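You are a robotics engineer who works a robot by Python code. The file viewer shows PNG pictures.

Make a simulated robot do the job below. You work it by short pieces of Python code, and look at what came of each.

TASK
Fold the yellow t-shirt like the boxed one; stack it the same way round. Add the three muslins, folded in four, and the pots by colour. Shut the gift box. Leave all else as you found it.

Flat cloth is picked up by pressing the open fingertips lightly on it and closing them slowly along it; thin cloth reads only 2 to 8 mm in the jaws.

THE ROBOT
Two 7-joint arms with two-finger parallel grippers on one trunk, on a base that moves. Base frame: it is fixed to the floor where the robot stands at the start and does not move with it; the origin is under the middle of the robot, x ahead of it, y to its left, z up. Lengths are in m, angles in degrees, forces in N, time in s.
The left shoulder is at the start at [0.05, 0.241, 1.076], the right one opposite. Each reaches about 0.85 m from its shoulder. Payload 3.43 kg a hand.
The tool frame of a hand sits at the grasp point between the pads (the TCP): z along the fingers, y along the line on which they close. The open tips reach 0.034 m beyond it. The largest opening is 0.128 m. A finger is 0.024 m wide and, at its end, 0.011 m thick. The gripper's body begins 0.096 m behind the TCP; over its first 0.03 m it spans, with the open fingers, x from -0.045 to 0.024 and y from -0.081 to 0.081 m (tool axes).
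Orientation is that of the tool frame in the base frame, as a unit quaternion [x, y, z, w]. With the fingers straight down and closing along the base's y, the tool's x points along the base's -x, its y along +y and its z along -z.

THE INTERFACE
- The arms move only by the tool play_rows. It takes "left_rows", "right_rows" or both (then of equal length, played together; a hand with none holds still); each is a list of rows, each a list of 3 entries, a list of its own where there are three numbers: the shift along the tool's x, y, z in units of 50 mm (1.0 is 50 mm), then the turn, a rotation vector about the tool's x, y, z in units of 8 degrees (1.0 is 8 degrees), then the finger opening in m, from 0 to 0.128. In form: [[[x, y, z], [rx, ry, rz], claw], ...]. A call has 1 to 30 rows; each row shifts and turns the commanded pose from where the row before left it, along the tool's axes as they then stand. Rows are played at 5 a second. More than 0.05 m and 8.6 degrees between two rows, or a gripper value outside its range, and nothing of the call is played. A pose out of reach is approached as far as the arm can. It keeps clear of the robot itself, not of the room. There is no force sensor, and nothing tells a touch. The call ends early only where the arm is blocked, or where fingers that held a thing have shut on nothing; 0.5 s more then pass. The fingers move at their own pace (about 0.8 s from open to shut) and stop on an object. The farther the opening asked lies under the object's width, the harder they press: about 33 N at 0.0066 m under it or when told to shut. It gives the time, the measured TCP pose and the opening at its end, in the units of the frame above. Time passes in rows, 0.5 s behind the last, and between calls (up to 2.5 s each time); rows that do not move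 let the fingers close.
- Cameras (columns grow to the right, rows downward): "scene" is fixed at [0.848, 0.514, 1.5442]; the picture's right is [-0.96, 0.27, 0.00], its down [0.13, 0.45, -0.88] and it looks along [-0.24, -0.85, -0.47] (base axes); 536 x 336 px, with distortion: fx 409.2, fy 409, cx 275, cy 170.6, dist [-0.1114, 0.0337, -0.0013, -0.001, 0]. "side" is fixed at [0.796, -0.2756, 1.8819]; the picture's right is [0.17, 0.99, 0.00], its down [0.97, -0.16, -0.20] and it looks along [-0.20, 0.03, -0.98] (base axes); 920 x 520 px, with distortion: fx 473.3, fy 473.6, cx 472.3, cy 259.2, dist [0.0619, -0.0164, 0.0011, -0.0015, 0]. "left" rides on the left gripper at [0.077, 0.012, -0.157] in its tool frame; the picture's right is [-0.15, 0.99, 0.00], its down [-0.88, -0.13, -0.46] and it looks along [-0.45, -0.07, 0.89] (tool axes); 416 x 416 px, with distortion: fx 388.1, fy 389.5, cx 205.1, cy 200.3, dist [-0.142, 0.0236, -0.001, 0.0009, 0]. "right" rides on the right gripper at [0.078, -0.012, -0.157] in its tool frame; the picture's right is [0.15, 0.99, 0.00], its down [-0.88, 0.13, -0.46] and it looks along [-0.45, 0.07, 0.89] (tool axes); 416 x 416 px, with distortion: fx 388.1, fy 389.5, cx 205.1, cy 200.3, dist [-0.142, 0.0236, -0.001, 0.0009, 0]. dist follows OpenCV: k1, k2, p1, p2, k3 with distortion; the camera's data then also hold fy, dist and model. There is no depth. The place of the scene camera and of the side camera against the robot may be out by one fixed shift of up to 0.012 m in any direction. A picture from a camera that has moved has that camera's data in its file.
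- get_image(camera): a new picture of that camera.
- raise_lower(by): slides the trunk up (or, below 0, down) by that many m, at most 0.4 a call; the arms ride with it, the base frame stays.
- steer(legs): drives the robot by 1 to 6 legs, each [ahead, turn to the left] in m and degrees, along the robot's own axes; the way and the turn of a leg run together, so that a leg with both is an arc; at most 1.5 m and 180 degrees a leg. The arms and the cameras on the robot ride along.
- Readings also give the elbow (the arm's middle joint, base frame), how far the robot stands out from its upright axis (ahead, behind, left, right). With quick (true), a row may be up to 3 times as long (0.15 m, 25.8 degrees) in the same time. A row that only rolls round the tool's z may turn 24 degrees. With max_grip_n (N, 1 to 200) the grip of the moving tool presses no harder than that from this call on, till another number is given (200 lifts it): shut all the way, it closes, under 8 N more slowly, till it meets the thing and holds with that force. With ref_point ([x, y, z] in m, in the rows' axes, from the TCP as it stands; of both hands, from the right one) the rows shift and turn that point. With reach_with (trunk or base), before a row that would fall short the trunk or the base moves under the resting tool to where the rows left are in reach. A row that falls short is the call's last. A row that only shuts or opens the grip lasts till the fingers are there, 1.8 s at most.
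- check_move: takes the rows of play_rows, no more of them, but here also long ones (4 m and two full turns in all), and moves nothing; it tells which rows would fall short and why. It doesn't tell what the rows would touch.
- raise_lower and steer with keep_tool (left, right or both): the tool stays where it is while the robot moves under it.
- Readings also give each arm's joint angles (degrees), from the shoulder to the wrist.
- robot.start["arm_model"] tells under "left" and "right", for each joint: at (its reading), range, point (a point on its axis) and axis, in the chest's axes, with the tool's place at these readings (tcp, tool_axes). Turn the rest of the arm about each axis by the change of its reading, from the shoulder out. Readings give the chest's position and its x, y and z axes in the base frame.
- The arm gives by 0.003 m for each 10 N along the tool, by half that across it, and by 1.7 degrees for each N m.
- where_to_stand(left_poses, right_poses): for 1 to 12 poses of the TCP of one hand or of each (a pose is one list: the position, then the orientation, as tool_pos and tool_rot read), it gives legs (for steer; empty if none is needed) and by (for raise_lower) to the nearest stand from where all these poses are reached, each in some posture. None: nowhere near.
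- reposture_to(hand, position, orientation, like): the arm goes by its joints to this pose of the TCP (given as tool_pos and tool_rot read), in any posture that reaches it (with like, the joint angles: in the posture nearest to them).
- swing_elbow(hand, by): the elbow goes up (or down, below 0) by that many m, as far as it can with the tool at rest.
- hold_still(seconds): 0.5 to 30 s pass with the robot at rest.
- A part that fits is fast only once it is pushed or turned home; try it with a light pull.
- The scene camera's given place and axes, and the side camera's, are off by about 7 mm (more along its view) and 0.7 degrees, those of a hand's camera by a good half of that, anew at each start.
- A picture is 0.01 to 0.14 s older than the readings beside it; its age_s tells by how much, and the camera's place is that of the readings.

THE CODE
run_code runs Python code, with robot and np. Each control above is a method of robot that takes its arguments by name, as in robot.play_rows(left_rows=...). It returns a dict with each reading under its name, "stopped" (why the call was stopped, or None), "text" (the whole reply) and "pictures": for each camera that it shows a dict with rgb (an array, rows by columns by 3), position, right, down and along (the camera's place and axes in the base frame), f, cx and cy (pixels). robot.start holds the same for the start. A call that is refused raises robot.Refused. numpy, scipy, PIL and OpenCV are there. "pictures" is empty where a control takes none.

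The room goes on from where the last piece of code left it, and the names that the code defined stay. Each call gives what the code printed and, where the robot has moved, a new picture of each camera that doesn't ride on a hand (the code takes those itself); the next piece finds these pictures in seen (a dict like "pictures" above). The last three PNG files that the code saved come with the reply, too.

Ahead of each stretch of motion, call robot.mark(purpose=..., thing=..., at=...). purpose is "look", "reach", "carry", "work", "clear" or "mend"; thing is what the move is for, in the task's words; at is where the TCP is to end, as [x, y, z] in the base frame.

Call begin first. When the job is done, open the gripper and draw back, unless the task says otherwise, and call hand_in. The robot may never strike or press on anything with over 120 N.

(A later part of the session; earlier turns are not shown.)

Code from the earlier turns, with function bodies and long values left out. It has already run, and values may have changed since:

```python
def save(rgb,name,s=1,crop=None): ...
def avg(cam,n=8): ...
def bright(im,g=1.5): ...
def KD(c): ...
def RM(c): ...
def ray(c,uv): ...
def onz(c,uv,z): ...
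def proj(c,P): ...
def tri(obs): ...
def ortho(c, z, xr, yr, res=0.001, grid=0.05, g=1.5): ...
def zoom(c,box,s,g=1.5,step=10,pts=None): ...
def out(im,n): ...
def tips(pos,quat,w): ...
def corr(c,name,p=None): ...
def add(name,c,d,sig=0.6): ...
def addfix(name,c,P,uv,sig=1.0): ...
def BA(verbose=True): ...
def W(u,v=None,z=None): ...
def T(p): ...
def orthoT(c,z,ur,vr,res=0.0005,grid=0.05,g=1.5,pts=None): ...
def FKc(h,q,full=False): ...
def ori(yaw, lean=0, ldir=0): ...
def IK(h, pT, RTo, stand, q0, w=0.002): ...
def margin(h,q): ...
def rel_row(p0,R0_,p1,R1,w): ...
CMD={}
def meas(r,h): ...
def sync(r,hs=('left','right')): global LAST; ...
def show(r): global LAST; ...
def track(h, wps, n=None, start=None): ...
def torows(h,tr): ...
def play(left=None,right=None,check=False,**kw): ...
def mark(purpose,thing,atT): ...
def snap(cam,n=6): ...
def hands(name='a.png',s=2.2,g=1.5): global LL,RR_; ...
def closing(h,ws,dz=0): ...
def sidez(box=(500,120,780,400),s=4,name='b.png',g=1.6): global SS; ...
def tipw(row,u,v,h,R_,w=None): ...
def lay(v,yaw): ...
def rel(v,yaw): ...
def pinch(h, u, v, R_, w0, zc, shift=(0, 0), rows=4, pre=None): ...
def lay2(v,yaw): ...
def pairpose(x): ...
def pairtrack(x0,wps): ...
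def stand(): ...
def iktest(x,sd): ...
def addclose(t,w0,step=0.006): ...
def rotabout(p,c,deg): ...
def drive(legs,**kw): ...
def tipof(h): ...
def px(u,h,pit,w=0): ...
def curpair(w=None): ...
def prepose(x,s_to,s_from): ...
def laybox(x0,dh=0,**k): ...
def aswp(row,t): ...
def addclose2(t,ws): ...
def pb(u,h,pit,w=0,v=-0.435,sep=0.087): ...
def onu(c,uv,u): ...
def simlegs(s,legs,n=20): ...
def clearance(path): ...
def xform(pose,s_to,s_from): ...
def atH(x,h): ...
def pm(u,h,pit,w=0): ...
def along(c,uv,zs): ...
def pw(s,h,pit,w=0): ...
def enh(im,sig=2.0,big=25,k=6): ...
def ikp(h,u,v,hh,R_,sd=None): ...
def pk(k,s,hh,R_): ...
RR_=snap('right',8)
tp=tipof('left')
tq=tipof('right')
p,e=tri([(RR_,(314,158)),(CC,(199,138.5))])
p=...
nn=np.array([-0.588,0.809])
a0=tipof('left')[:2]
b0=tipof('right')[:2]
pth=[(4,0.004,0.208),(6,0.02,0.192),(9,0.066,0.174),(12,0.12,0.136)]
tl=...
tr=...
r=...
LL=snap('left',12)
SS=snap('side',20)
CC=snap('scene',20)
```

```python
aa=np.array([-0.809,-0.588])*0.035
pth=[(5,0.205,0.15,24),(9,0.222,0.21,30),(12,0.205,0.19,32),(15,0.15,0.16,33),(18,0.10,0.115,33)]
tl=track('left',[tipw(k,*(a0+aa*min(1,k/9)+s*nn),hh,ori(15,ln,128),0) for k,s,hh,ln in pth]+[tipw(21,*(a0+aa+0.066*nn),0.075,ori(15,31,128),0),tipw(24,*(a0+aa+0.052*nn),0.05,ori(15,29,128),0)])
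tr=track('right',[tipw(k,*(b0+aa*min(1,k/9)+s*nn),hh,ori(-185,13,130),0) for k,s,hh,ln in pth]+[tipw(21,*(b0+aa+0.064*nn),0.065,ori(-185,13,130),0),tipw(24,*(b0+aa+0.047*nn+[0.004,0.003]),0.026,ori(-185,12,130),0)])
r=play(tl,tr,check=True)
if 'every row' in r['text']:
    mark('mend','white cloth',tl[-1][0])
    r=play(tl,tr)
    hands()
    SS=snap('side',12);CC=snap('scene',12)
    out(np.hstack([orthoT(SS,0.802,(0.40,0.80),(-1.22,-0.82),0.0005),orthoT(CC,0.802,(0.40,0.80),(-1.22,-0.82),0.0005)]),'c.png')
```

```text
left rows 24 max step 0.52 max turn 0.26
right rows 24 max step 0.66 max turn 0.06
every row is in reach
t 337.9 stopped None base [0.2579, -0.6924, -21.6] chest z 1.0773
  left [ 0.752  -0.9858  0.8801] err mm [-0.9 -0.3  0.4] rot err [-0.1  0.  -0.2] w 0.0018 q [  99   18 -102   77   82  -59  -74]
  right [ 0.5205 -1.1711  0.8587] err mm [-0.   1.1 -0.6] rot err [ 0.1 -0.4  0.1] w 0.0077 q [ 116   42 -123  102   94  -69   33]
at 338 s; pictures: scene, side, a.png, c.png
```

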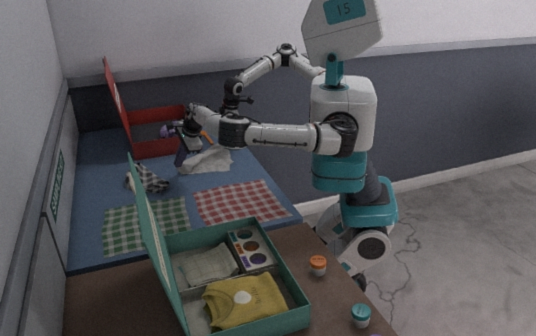

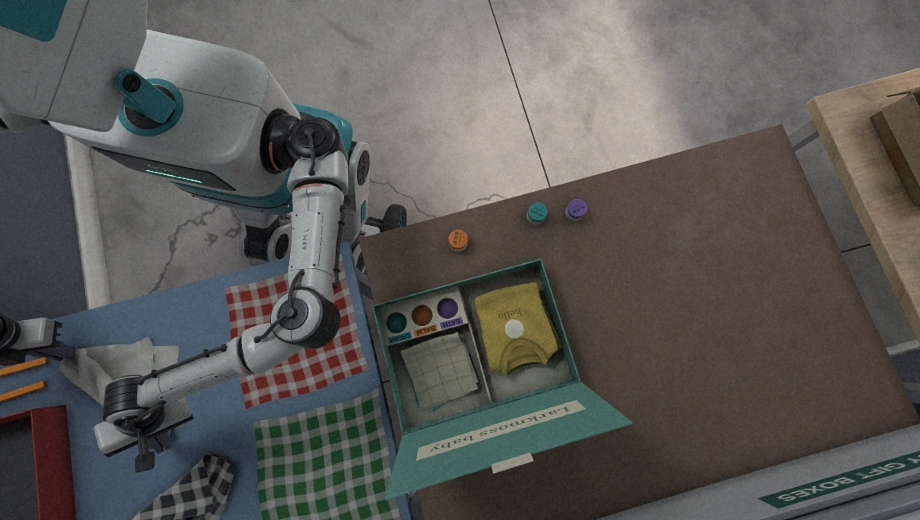

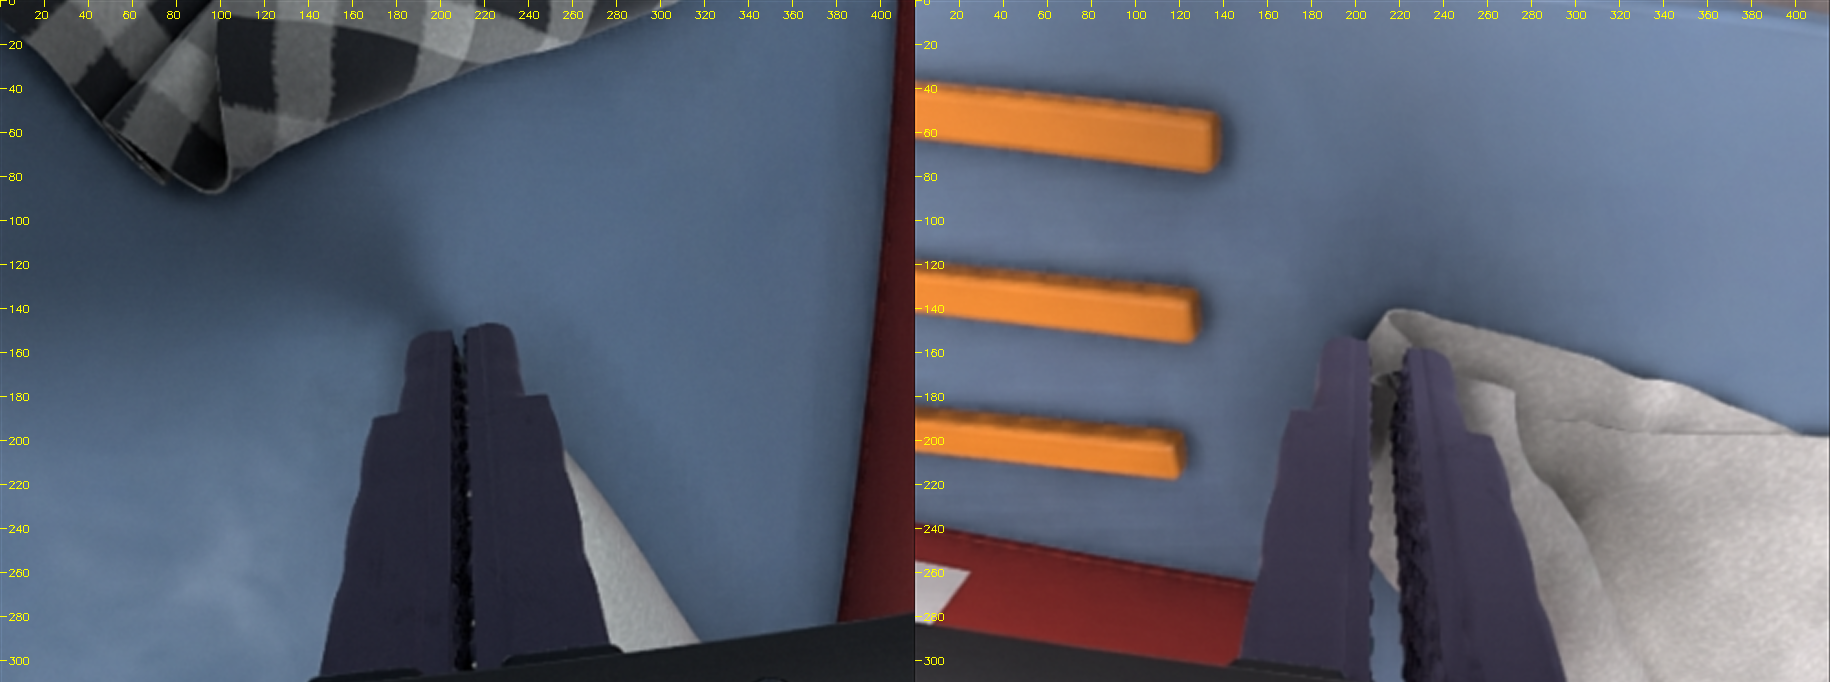

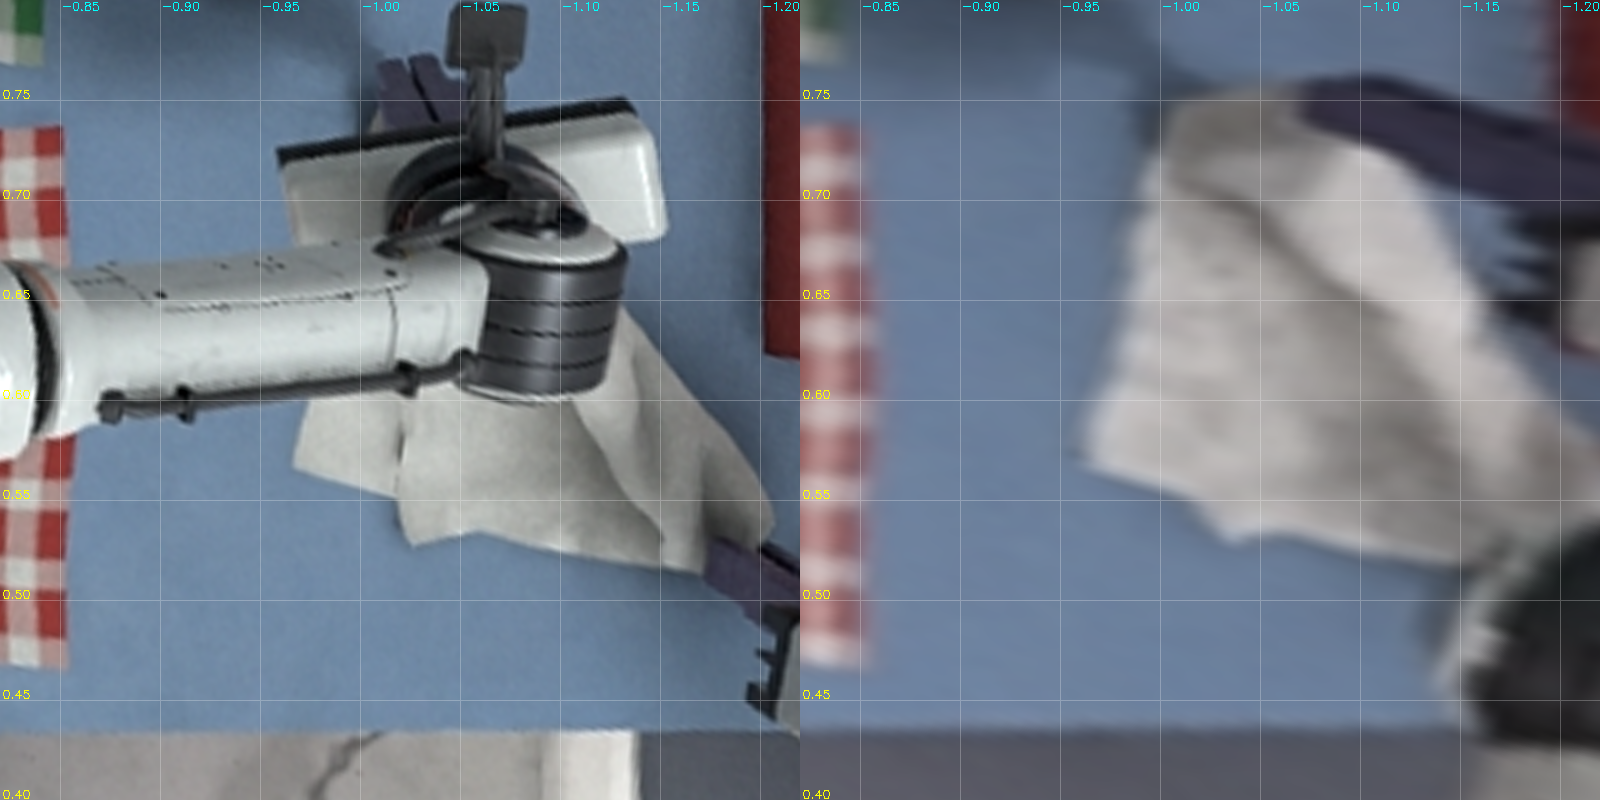

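```python
b1=tipof('right');a1=tipof('left')
tr=track('right',[tipw(2,b1[0],b1[1],0.028,ori(-185,12,130),0.026),tipw(5,b1[0]+0.003,b1[1]+0.008,0.07,ori(-182,10,140),0.03),tipw(10,0.565,-1.04,0.065,ori(-158,4,200),0.03),tipw(14,0.579,-0.996,0.036,ori(-148),0.03)])
tl=track('left',[tipw(8,a1[0],a1[1],0.047,ori(15,6,90),0)])
r=play(tl,tr,check=True)
if 'every row' in r['text']:
    mark('mend','white cloth',tr[-1][0])
    r=play(tl,tr)
    hands()
    out(orthoT(RR_,0.802,(0.48,0.68),(-1.1,-0.9),0.00025,g=1.3),'c.png')
```

```text
left rows 14 max step 0.05 max turn 0.56
right rows 14 max step 0.68 max turn 0.78
every row is in reach
t 341.3 stopped None base [0.2579, -0.6924, -21.6] chest z 1.0761
  left [ 0.7611 -0.9946  0.8813] err mm [-2.   0.3  0.5] rot err [ 0.  -0.1 -0.1] w 0.0018 q [  94  -14  -96    9  101  -88 -114]
  right [ 0.5788 -0.9957  0.8693] err mm [-0.2  0.3 -0.7] rot err [ 0.2 -0.2 -0. ] w 0.0287 q [ 109   17 -111   88  110  -76    5]
at 341 s; pictures: scene, side, a.png, c.png
```

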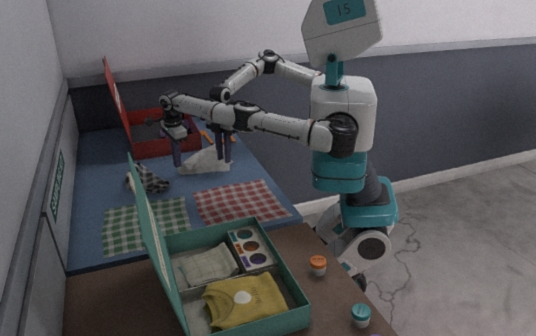

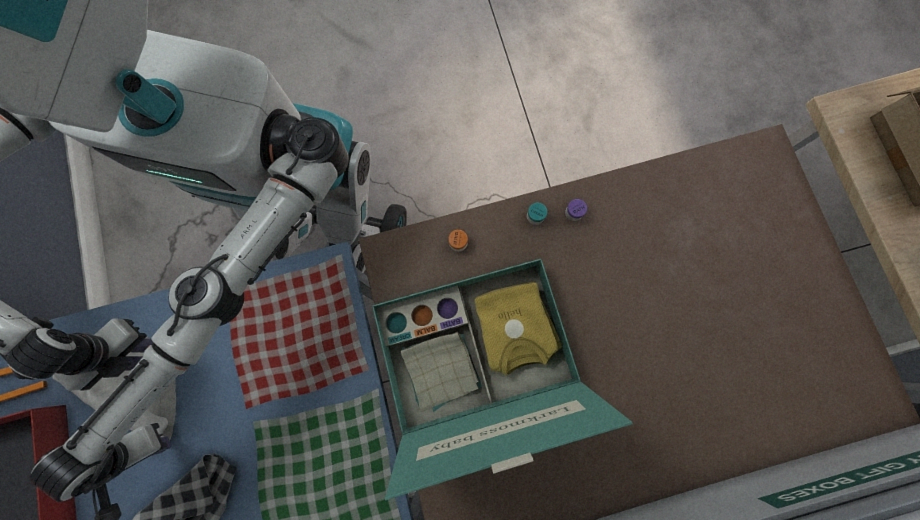

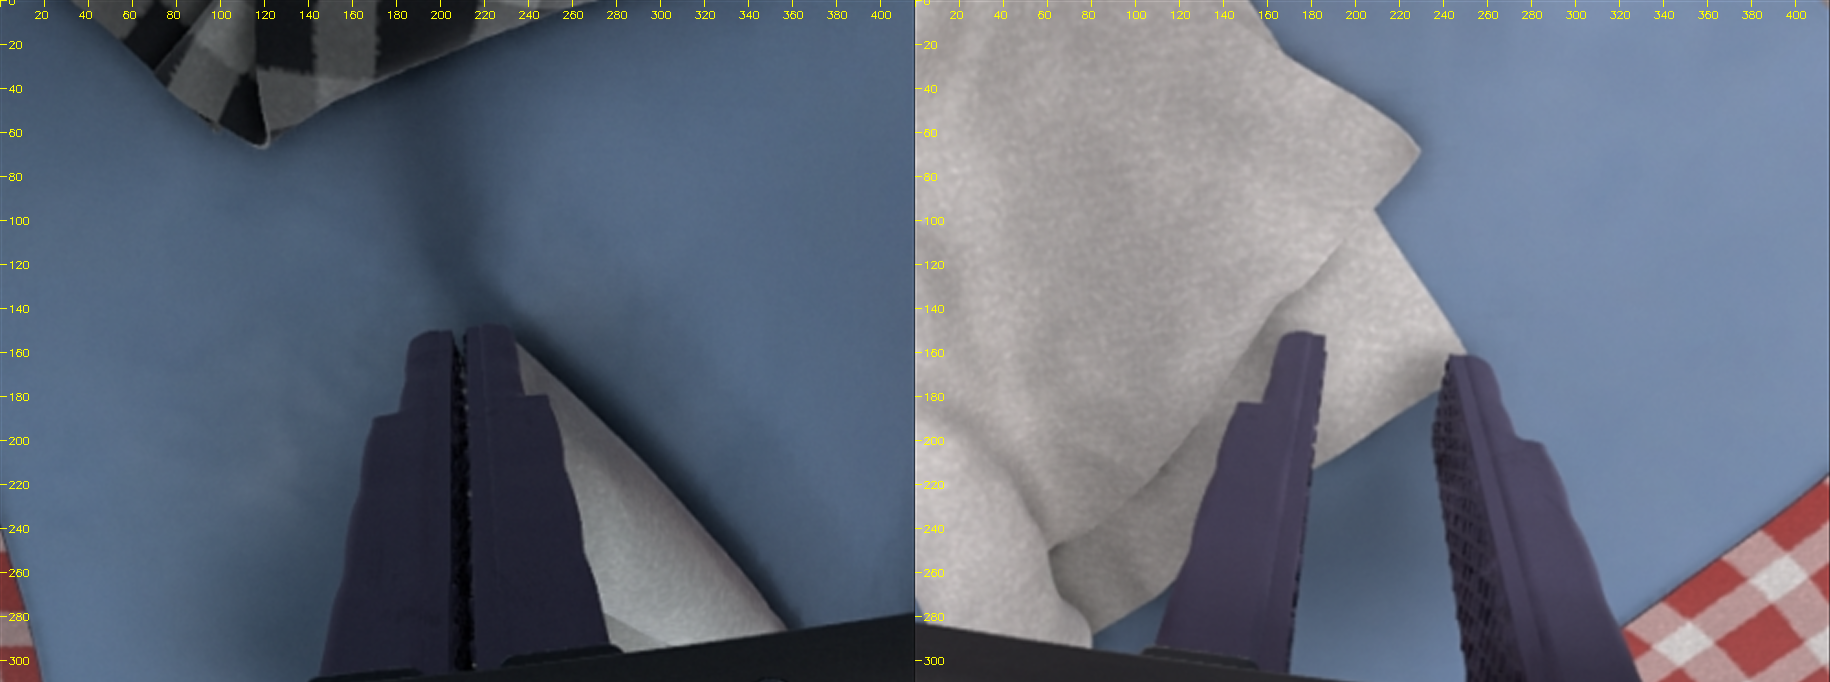

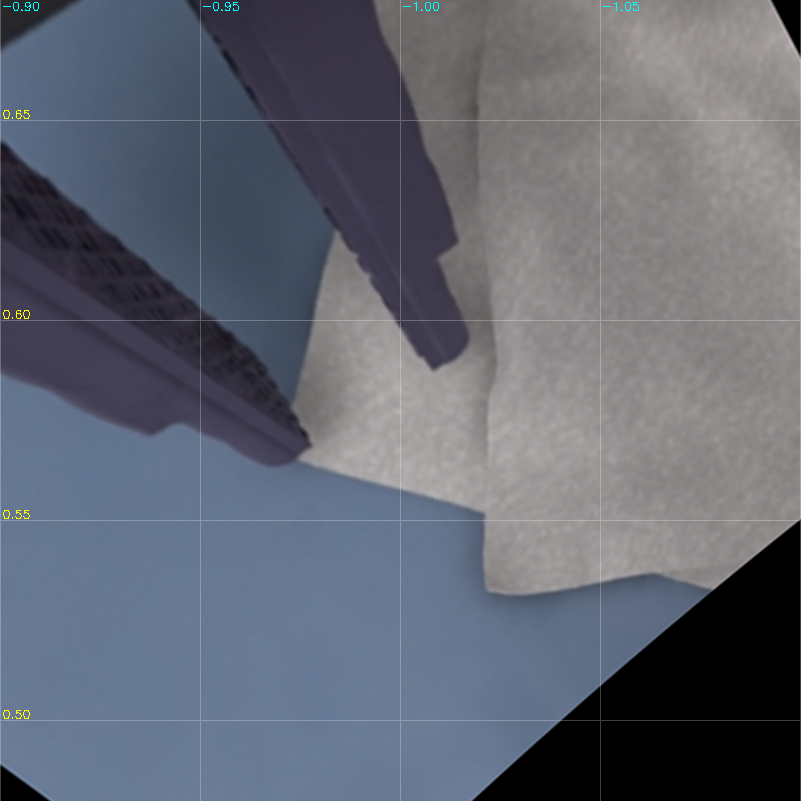

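```python
q=(0.5792,-0.9928)
tr=track('right',[tipw(4,q[0],q[1],-0.0013,ori(-149),0.028)])
mark('mend','white cloth',tr[-1][0])
r=play(None,addclose2(tr,[0.023,0.018,0.013,0.007,0,0]))
hands('b.png')
if r['right_gripper_width']>0.0008:
    tl=track('left',[tipw(5,0.74,-0.975,0.13,ori(13,10,110),0),tipw(11,0.64,-0.935,0.25,ori(10,13,105),0),tipw(19,0.52,-0.935,0.29,ori(5,14,85),0)])
    tr=track('right',[tipw(5,0.565,-1.04,0.10,ori(-137,2,200),0),tipw(11,0.535,-1.11,0.245,ori(-112,6,200),0),tipw(19,0.515,-1.152,0.29,ori(-90,8,200),0)])
    print([round(np.linalg.norm((a[0]+a[1].apply([0,0,.034]))-(b[0]+b[1].apply([0,0,.034]))),3) for a,b in zip(tl,tr)])
    r=play(tl,tr,check=True)
    if 'every row' in r['text']:
        r=play(tl,tr)
        hands()
        CC=snap('scene',12);out(zoom(CC,(170,70,310,200),8,1.4,10),'c.png')
```

```text
t 344.2 stopped None base [0.2579, -0.6924, -21.6] chest z 1.0774
  left [ 0.7611 -0.9944  0.8815] err mm [-2.1  0.5  0.7] rot err [ 0.  -0.1 -0.1] w 0.0018 q [  94  -14  -96    9  101  -88 -114]
  right [ 0.5796 -0.9918  0.8348] err mm [0.4 1.  2.1] rot err [-0.1 -0.2 -0.2] w 0.0018 q [ 106   16 -114   88  107  -72    7]
[np.float64(0.19), np.float64(0.188), np.float64(0.187), np.float64(0.188), np.float64(0.189), np.float64(0.19), np.float64(0.191), np.float64(0.194), np.float64(0.198), np.float64(0.202), np.float64(0.204), np.float64(0.204), np.float64(0.204), np.float64(0.206), np.float64(0.208), np.float64(0.211), np.float64(0.214), np.float64(0.216), np.float64(0.217)]
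left rows 19 max step 0.63 max turn 0.18
right rows 19 max step 0.65 max turn 0.59
every row is in reach
t 348.6 stopped None base [0.2579, -0.6924, -21.6] chest z 1.0769
  left [ 0.5203 -0.9277  1.1239] err mm [-0.4 -0.9  0.9] rot err [ 0.3  0.  -0.3] w 0.0018 q [123  14 -80  85 119 -95 -69]
  right [ 0.5097 -1.1541  1.1232] err mm [-0.8 -0.5 -0.5] rot err [-0.   0.1 -0.1] w 0.0018 q [ 127   38  -96   76  116 -106  -76]
at 351 s; pictures: scene, side, b.png, a.png, c.png
```

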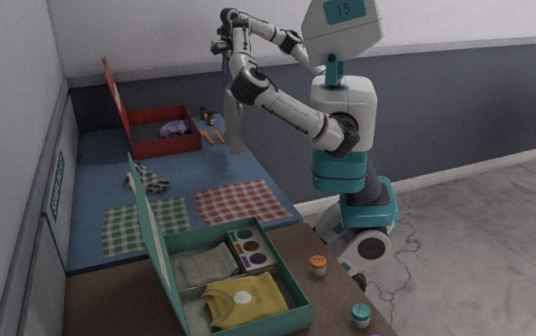

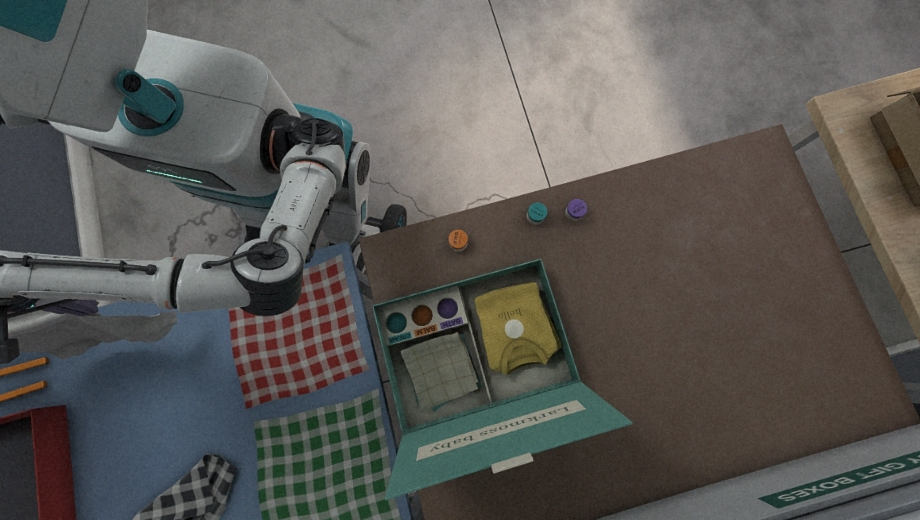

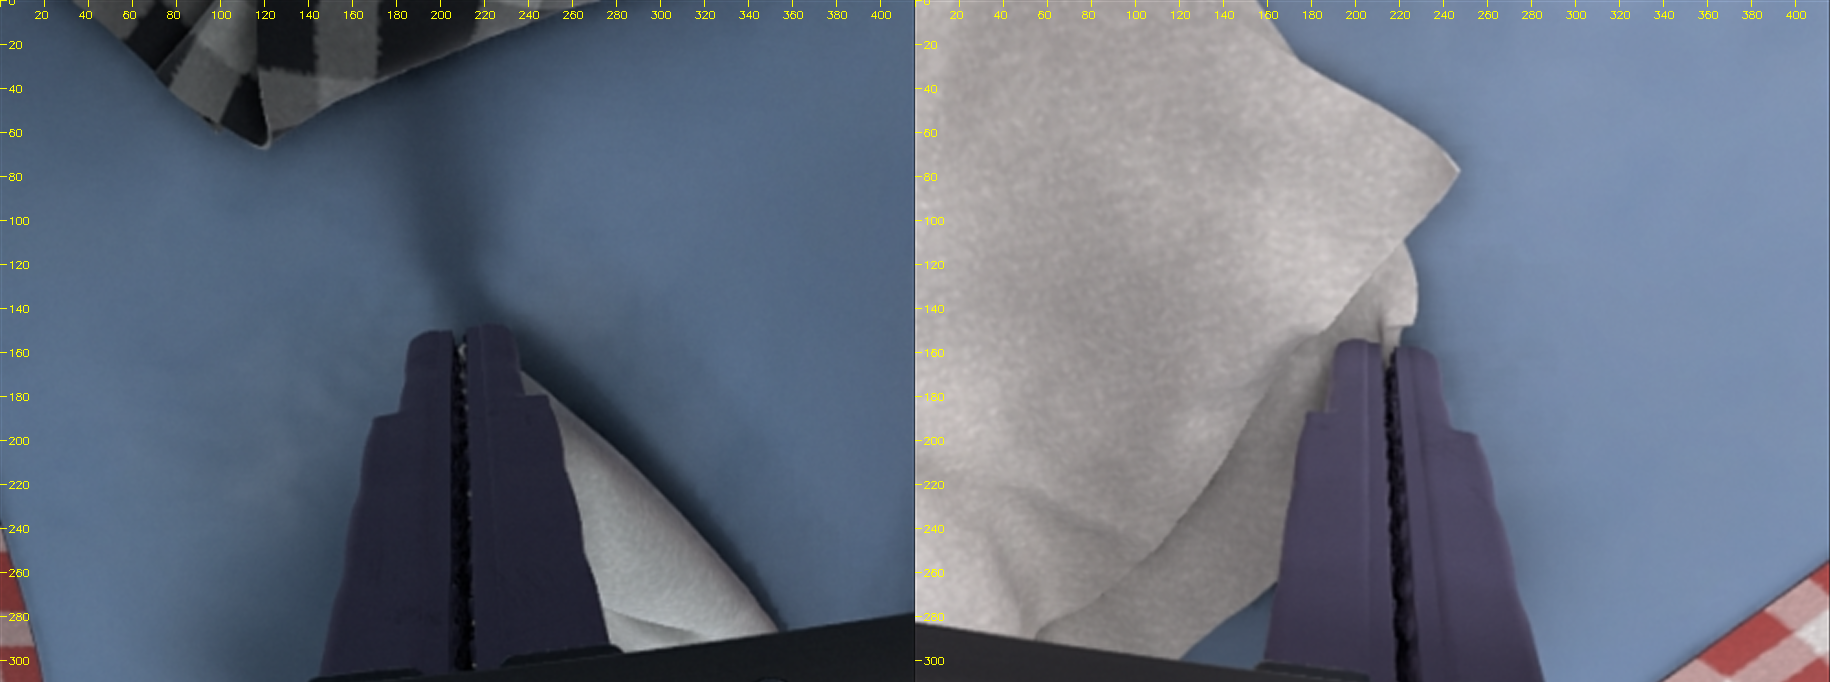

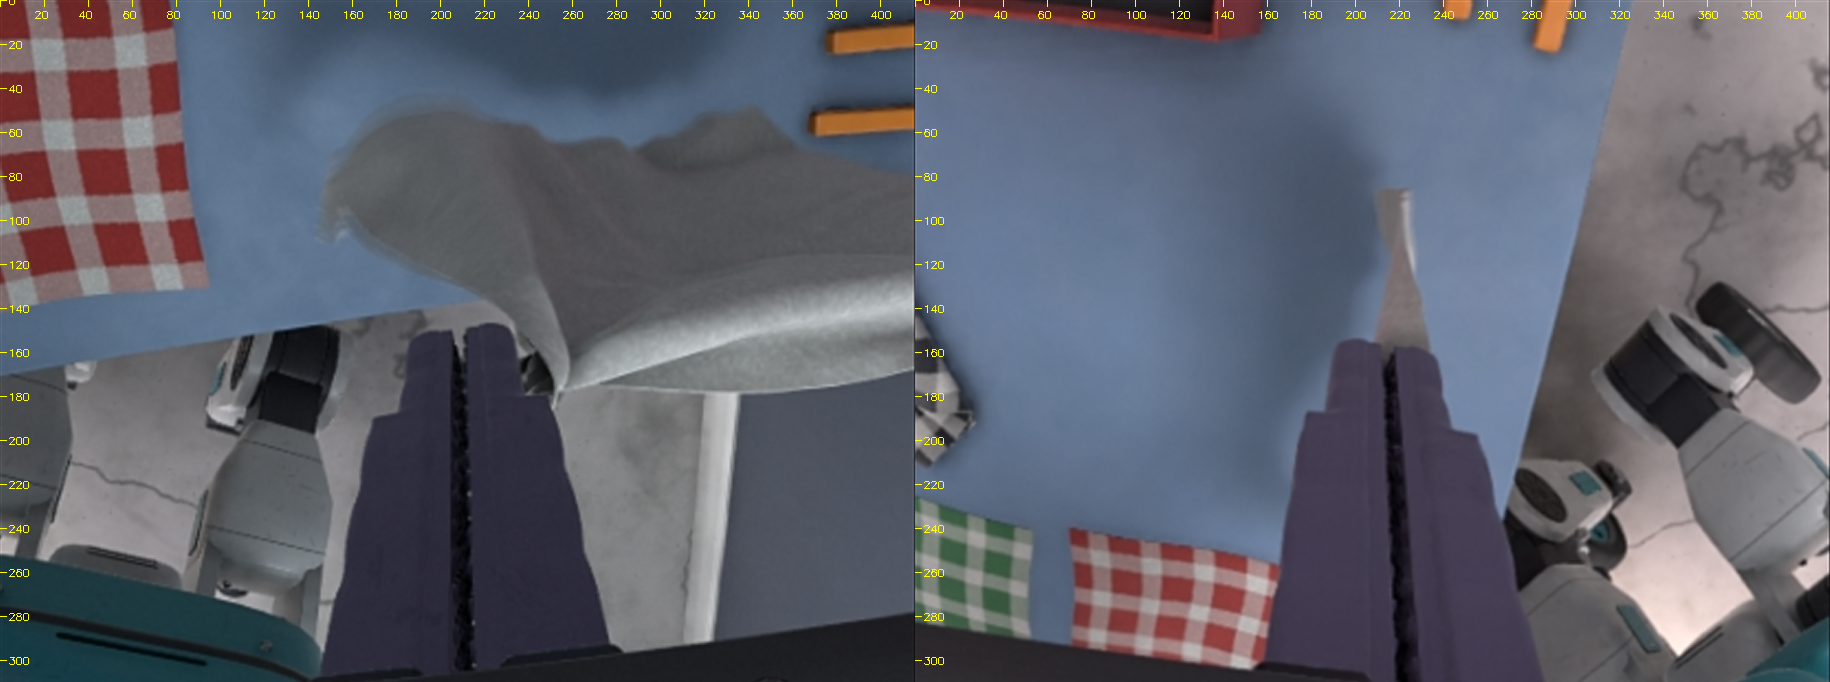

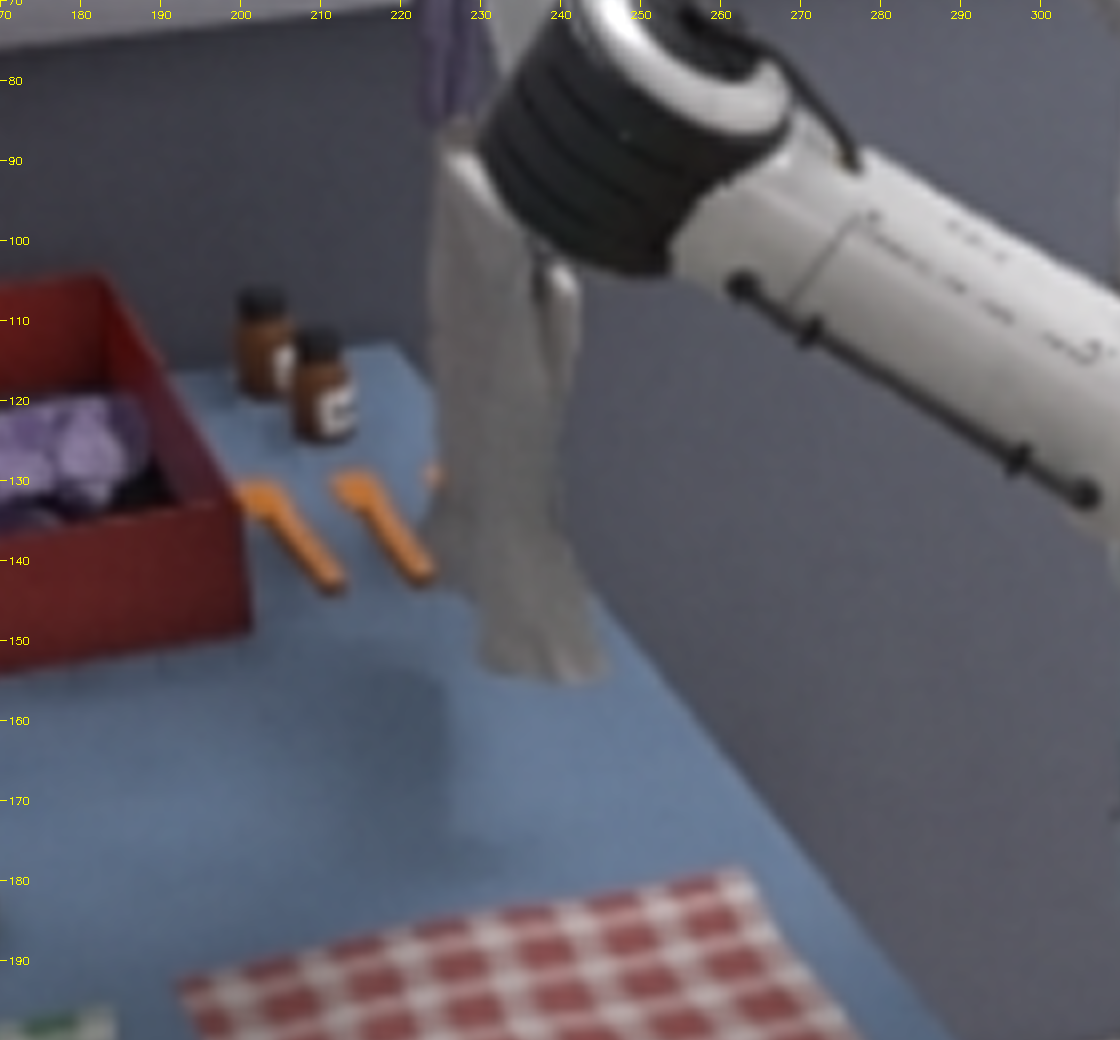

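```python
pth=[(6,0.425,0.272),(10,0.413,0.205),(14,0.48,0.135),(18,0.58,0.075),(22,0.68,0.035),(27,0.742,0.012)]
tl=track('left',[tipw(k,u,-0.936,hh,ori(3,14-0.3*k,75+2.5*k),0) for k,u,hh in pth])
tr=track('right',[tipw(k,u-0.012*k/27,-1.160,hh,ori(-90,4+0.4*k,190),0) for k,u,hh in pth])
r=play(tl,tr,check=True)
if 'every row' in r['text']:
    mark('mend','white cloth',tl[-1][0])
    r=play(tl,tr)
    hands()
    SS=snap('side',12);CC=snap('scene',12)
    out(np.hstack([orthoT(SS,0.802,(0.40,0.80),(-1.22,-0.82),0.0005),orthoT(CC,0.802,(0.40,0.80),(-1.22,-0.82),0.0005)]),'c.png')
```

```text
left rows 27 max step 0.61 max turn 0.08
right rows 27 max step 0.6 max turn 0.07
every row is in reach
t 356.7 stopped None base [0.2579, -0.6924, -21.6] chest z 1.0764
  left [ 0.7392 -0.9345  0.8465] err mm [-0.  -0.6  0.7] rot err [ 0.2  0.1 -0.4] w 0.0018 q [  98   11 -105   61  100  -78 -101]
  right [ 0.7207 -1.1613  0.8442] err mm [-0.8  0.2 -0.7] rot err [ 0.  -0.1  0.2] w 0.0018 q [ 92  12 -99  38 102 -72 -93]
at 357 s; pictures: scene, side, a.png, c.png
```

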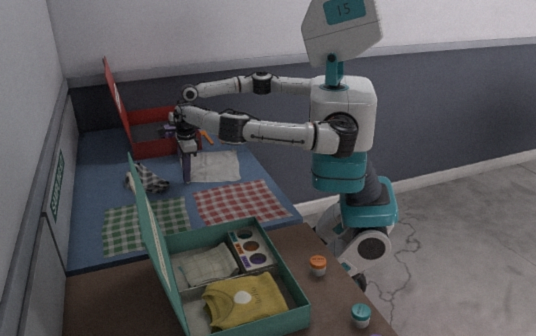

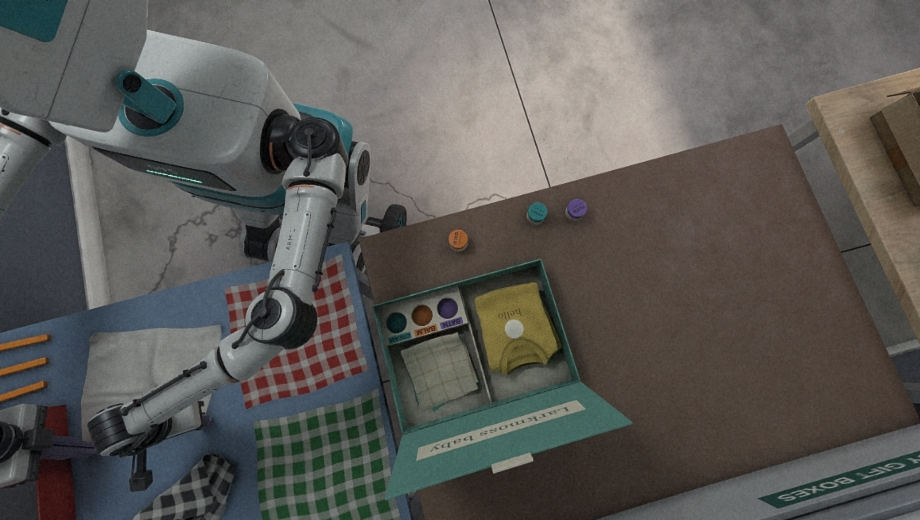

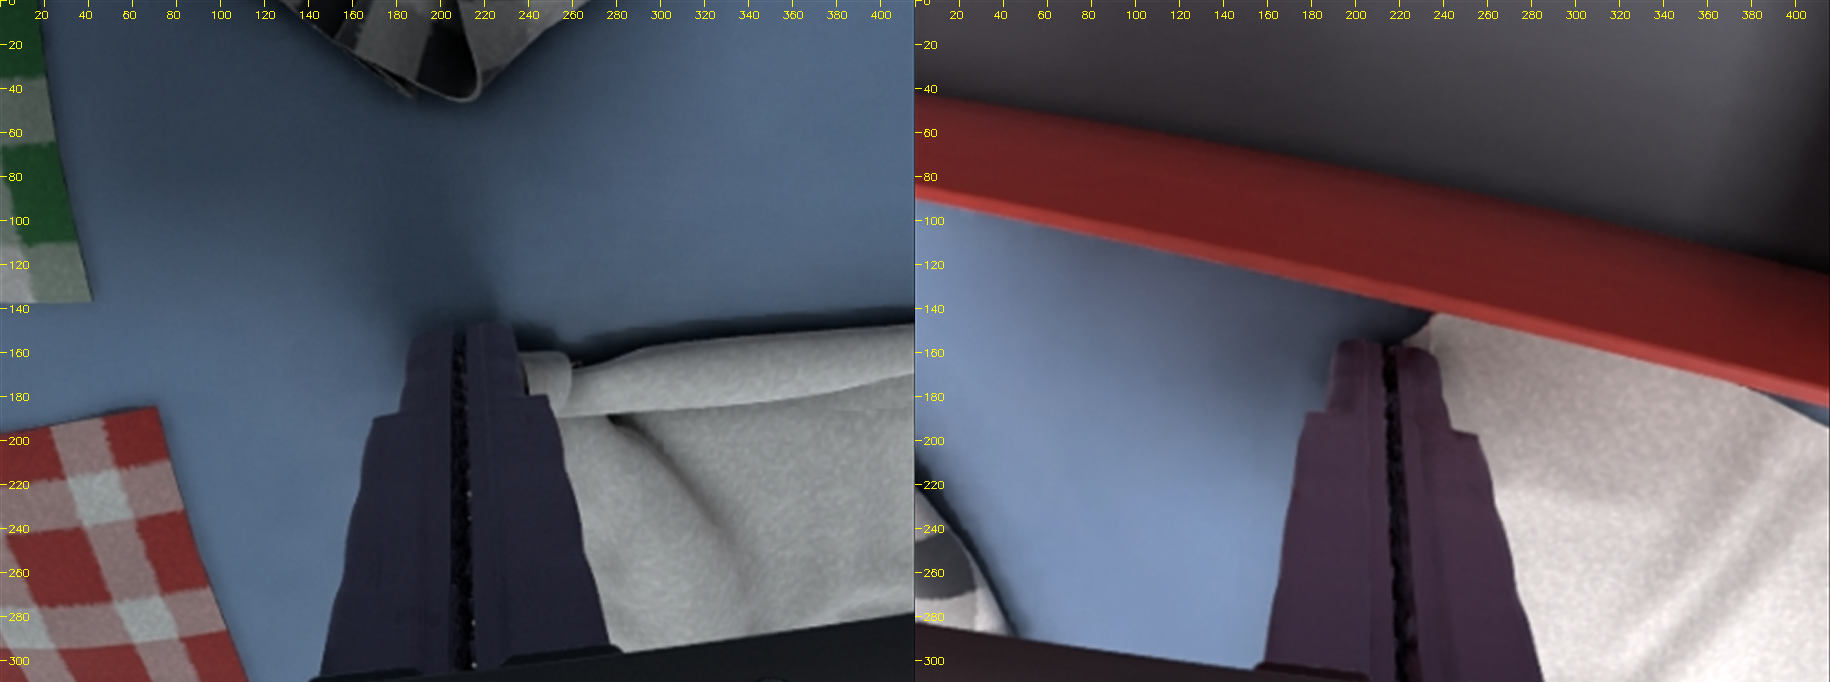

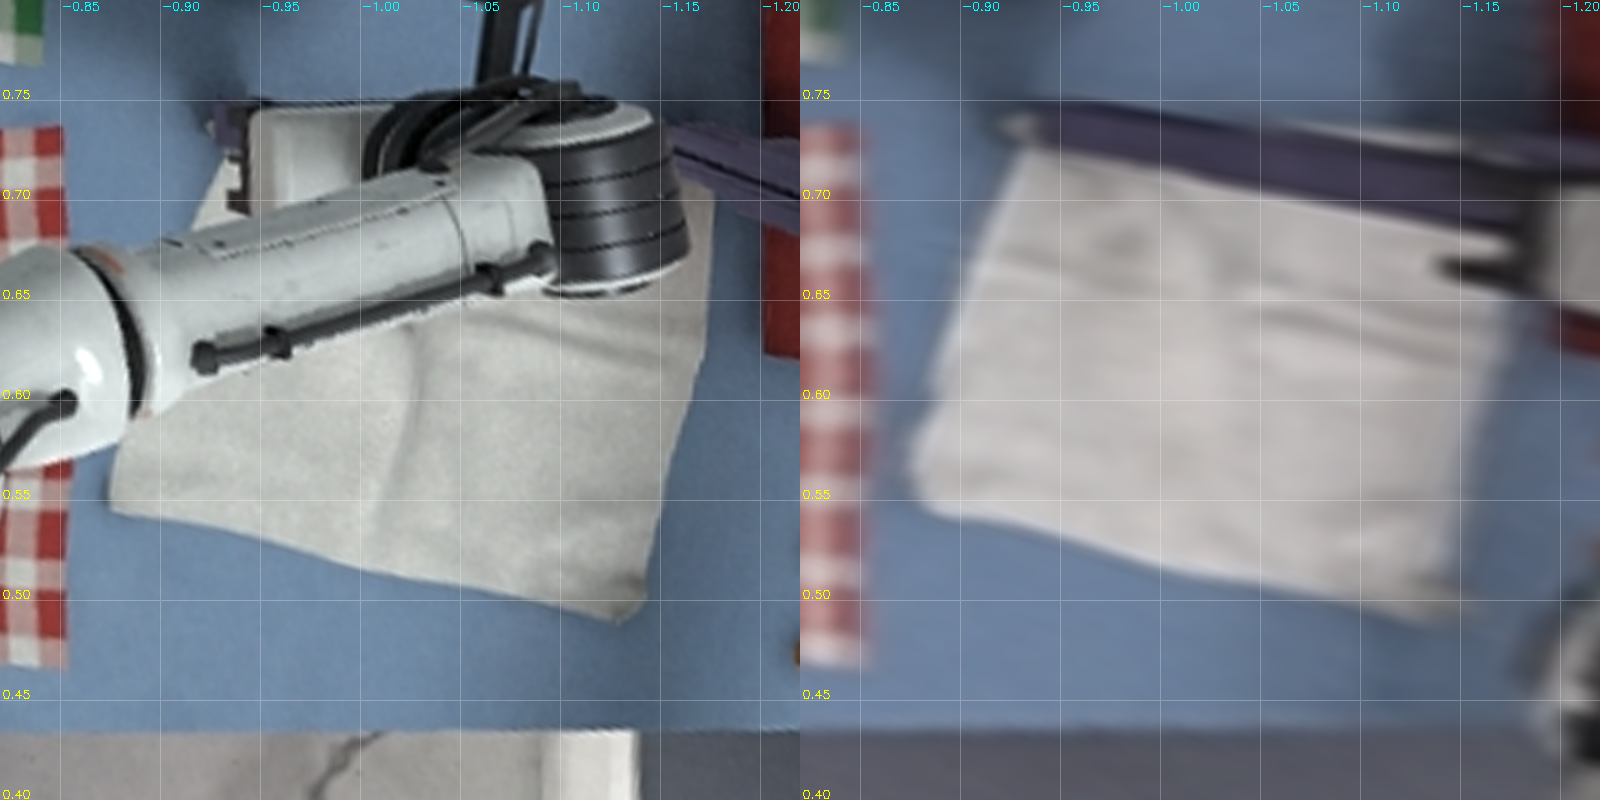

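```python
RL=CMD['left'][1];RRr=CMD['right'][1]
tl=track('left',[tipw(3,0.728,-0.936,0.04,RL,0),tipw(5,0.728,-0.934,0.044,RL,0.03),tipw(7,0.724,-0.93,0.065,RL,0.03),tipw(16,0.60,-0.915,0.09,ori(45,8,100),0.01)])
tr=track('right',[tipw(3,0.725,-1.159,0.032,RRr,0),tipw(5,0.725,-1.159,0.036,RRr,0.03),tipw(7,0.722,-1.157,0.06,RRr,0.03),tipw(16,0.56,-1.13,0.09,ori(-110,6,190),0.01)])
r=play(tl,tr,check=True)
if 'every row' in r['text']:
    mark('mend','white cloth',tl[-1][0])
    r=play(tl,tr)
    hands()
    SS=snap('side',12);CC=snap('scene',12)
    out(np.hstack([orthoT(SS,0.802,(0.42,0.86),(-1.22,-0.82),0.0005),orthoT(CC,0.802,(0.42,0.86),(-1.22,-0.82),0.0005)]),'c.png')
```

```text
left rows 16 max step 0.4 max turn 0.88
right rows 16 max step 0.52 max turn 0.45
every row is in reach
t 360.4 stopped None base [0.2579, -0.6924, -21.6] chest z 1.0776
  left [ 0.5987 -0.9104  0.9244] err mm [-0.5 -0.   0.7] rot err [ 0.1 -0.1 -0.1] w 0.0091 q [ 111   21 -102   96  106  -77  -34]
  right [ 0.5565 -1.1304  0.9237] err mm [-0.   0.2 -0.1] rot err [ 0.  -0.2 -0. ] w 0.0095 q [ 110   38 -104   89  104  -83  -49]
at 360 s; pictures: scene, side, a.png, c.png
```

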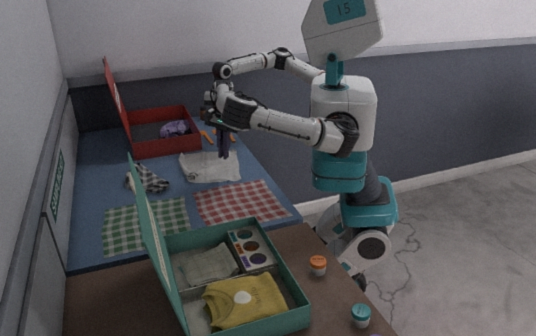

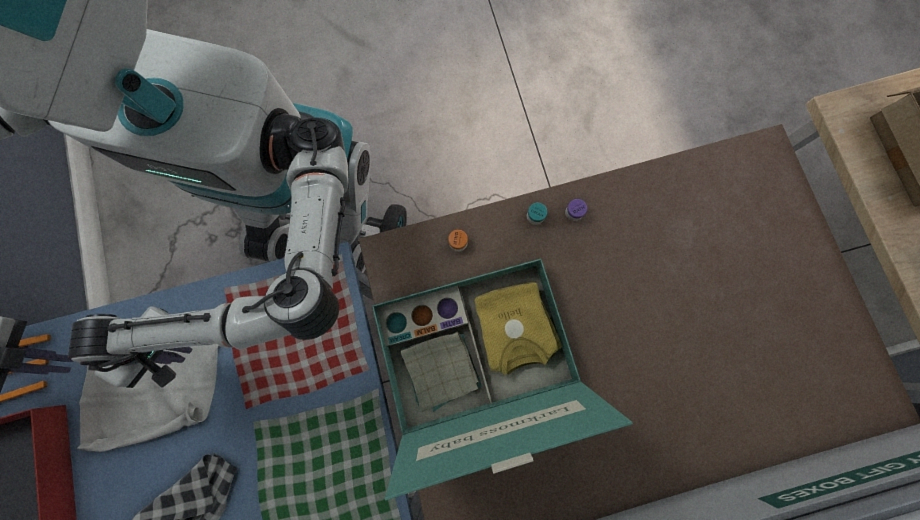

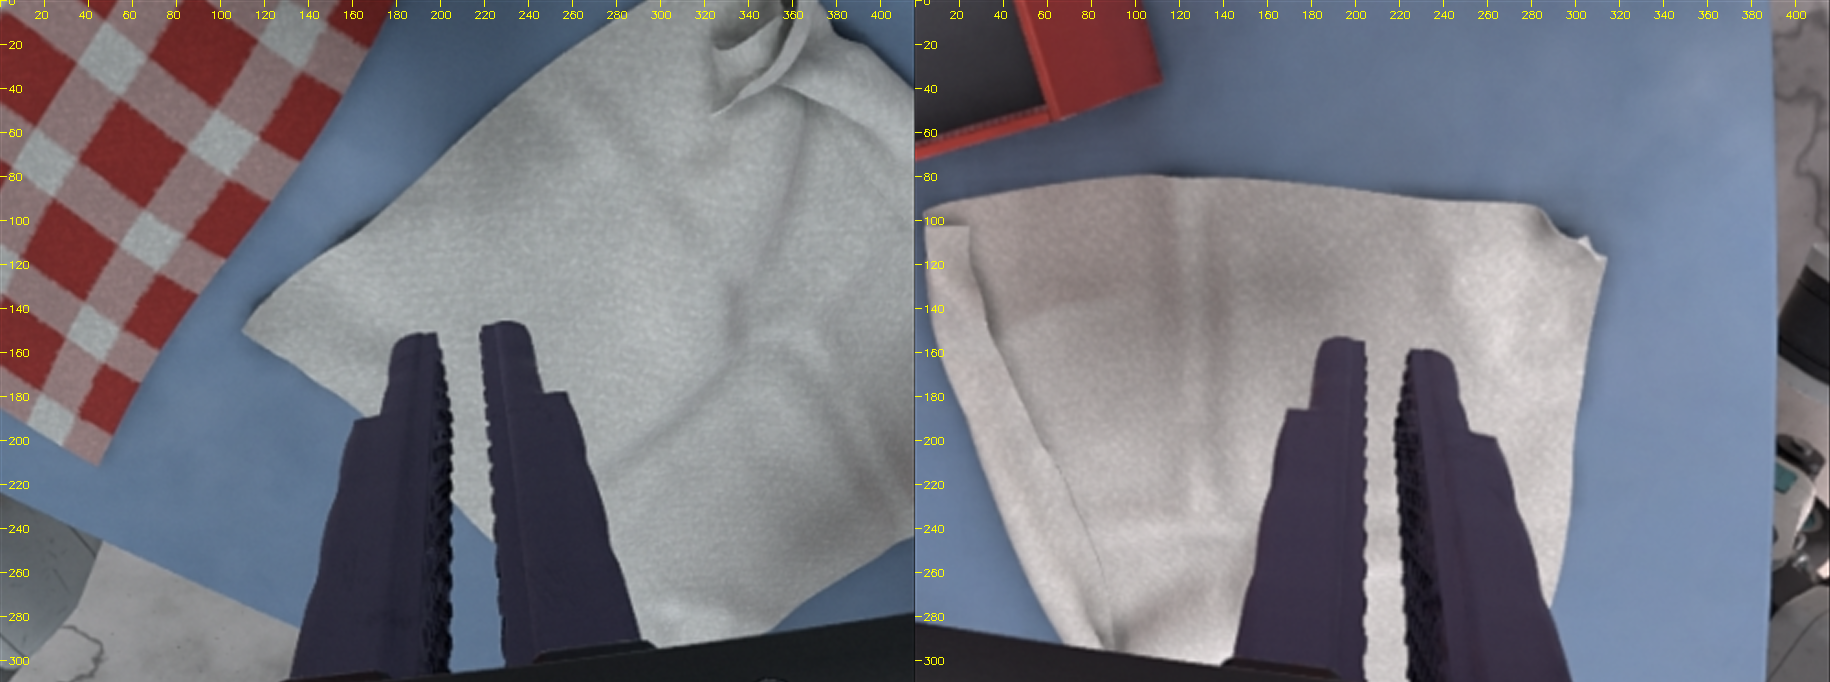

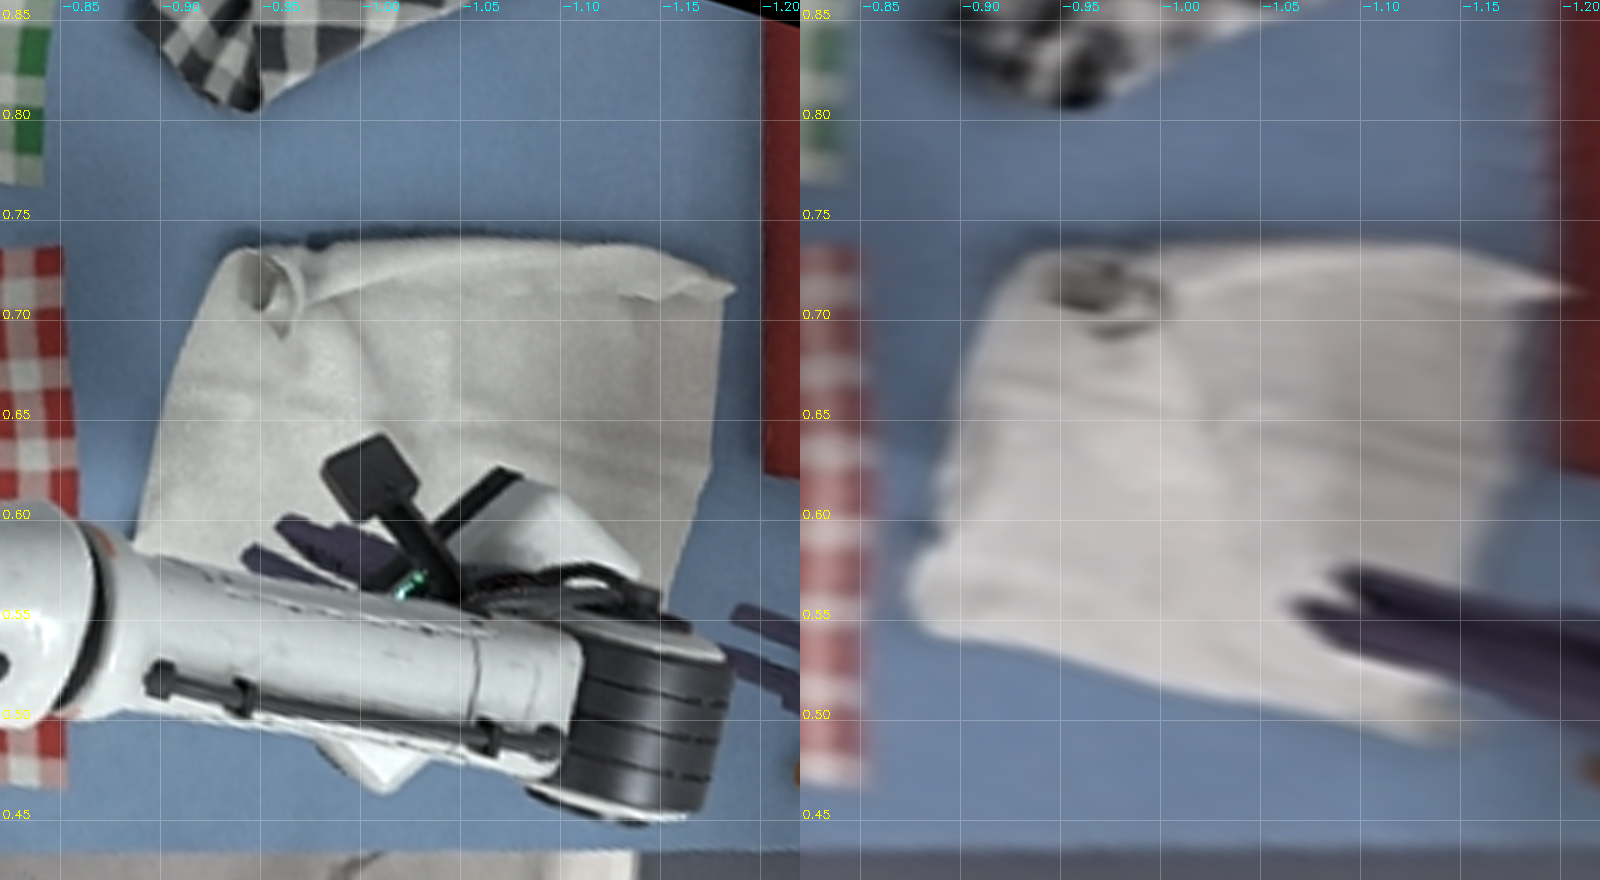

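```python
tl=track('left',[tipw(10,0.705,-0.93,0.06,ori(20,3,20),0.03)])
tr=track('right',[(2,None,None,None),tipw(14,0.565,-0.965,0.03,ori(-175,14,190),0.05)])
r=play(tl,tr,check=True)
if 'every row' in r['text']:
    mark('mend','white cloth',tr[-1][0])
    r=play(tl,tr)
    hands()
    SS=snap('side',16);CC=snap('scene',16)
    out(zoom(LL,(100,40,380,280),5,1.6,20),'b.png')
    out(np.hstack([orthoT(LL,0.808,(0.62,0.80),(-1.06,-0.86),0.00025),orthoT(RR_,0.808,(0.62,0.80),(-1.06,-0.86),0.00025)]),'c.png')
```

```text
left rows 14 max step 0.33 max turn 0.48
right rows 14 max step 0.43 max turn 1.01
every row is in reach
t 363.4 stopped None base [0.2579, -0.6924, -21.6] chest z 1.0771
  left [ 0.7061 -0.9298  0.8942] err mm [-0.6 -0.4  0.2] rot err [-0.   0.2  0. ] w 0.0301 q [ 102   10 -101   59  108  -88  -85]
  right [ 0.5571 -0.9661  0.8626] err mm [ 0.2  0.3 -0.4] rot err [ 0.  -0.3  0.3] w 0.0504 q [ 110   26 -110  109   94  -64   49]
at 363 s; pictures: scene, side, a.png, b.png, c.png
```

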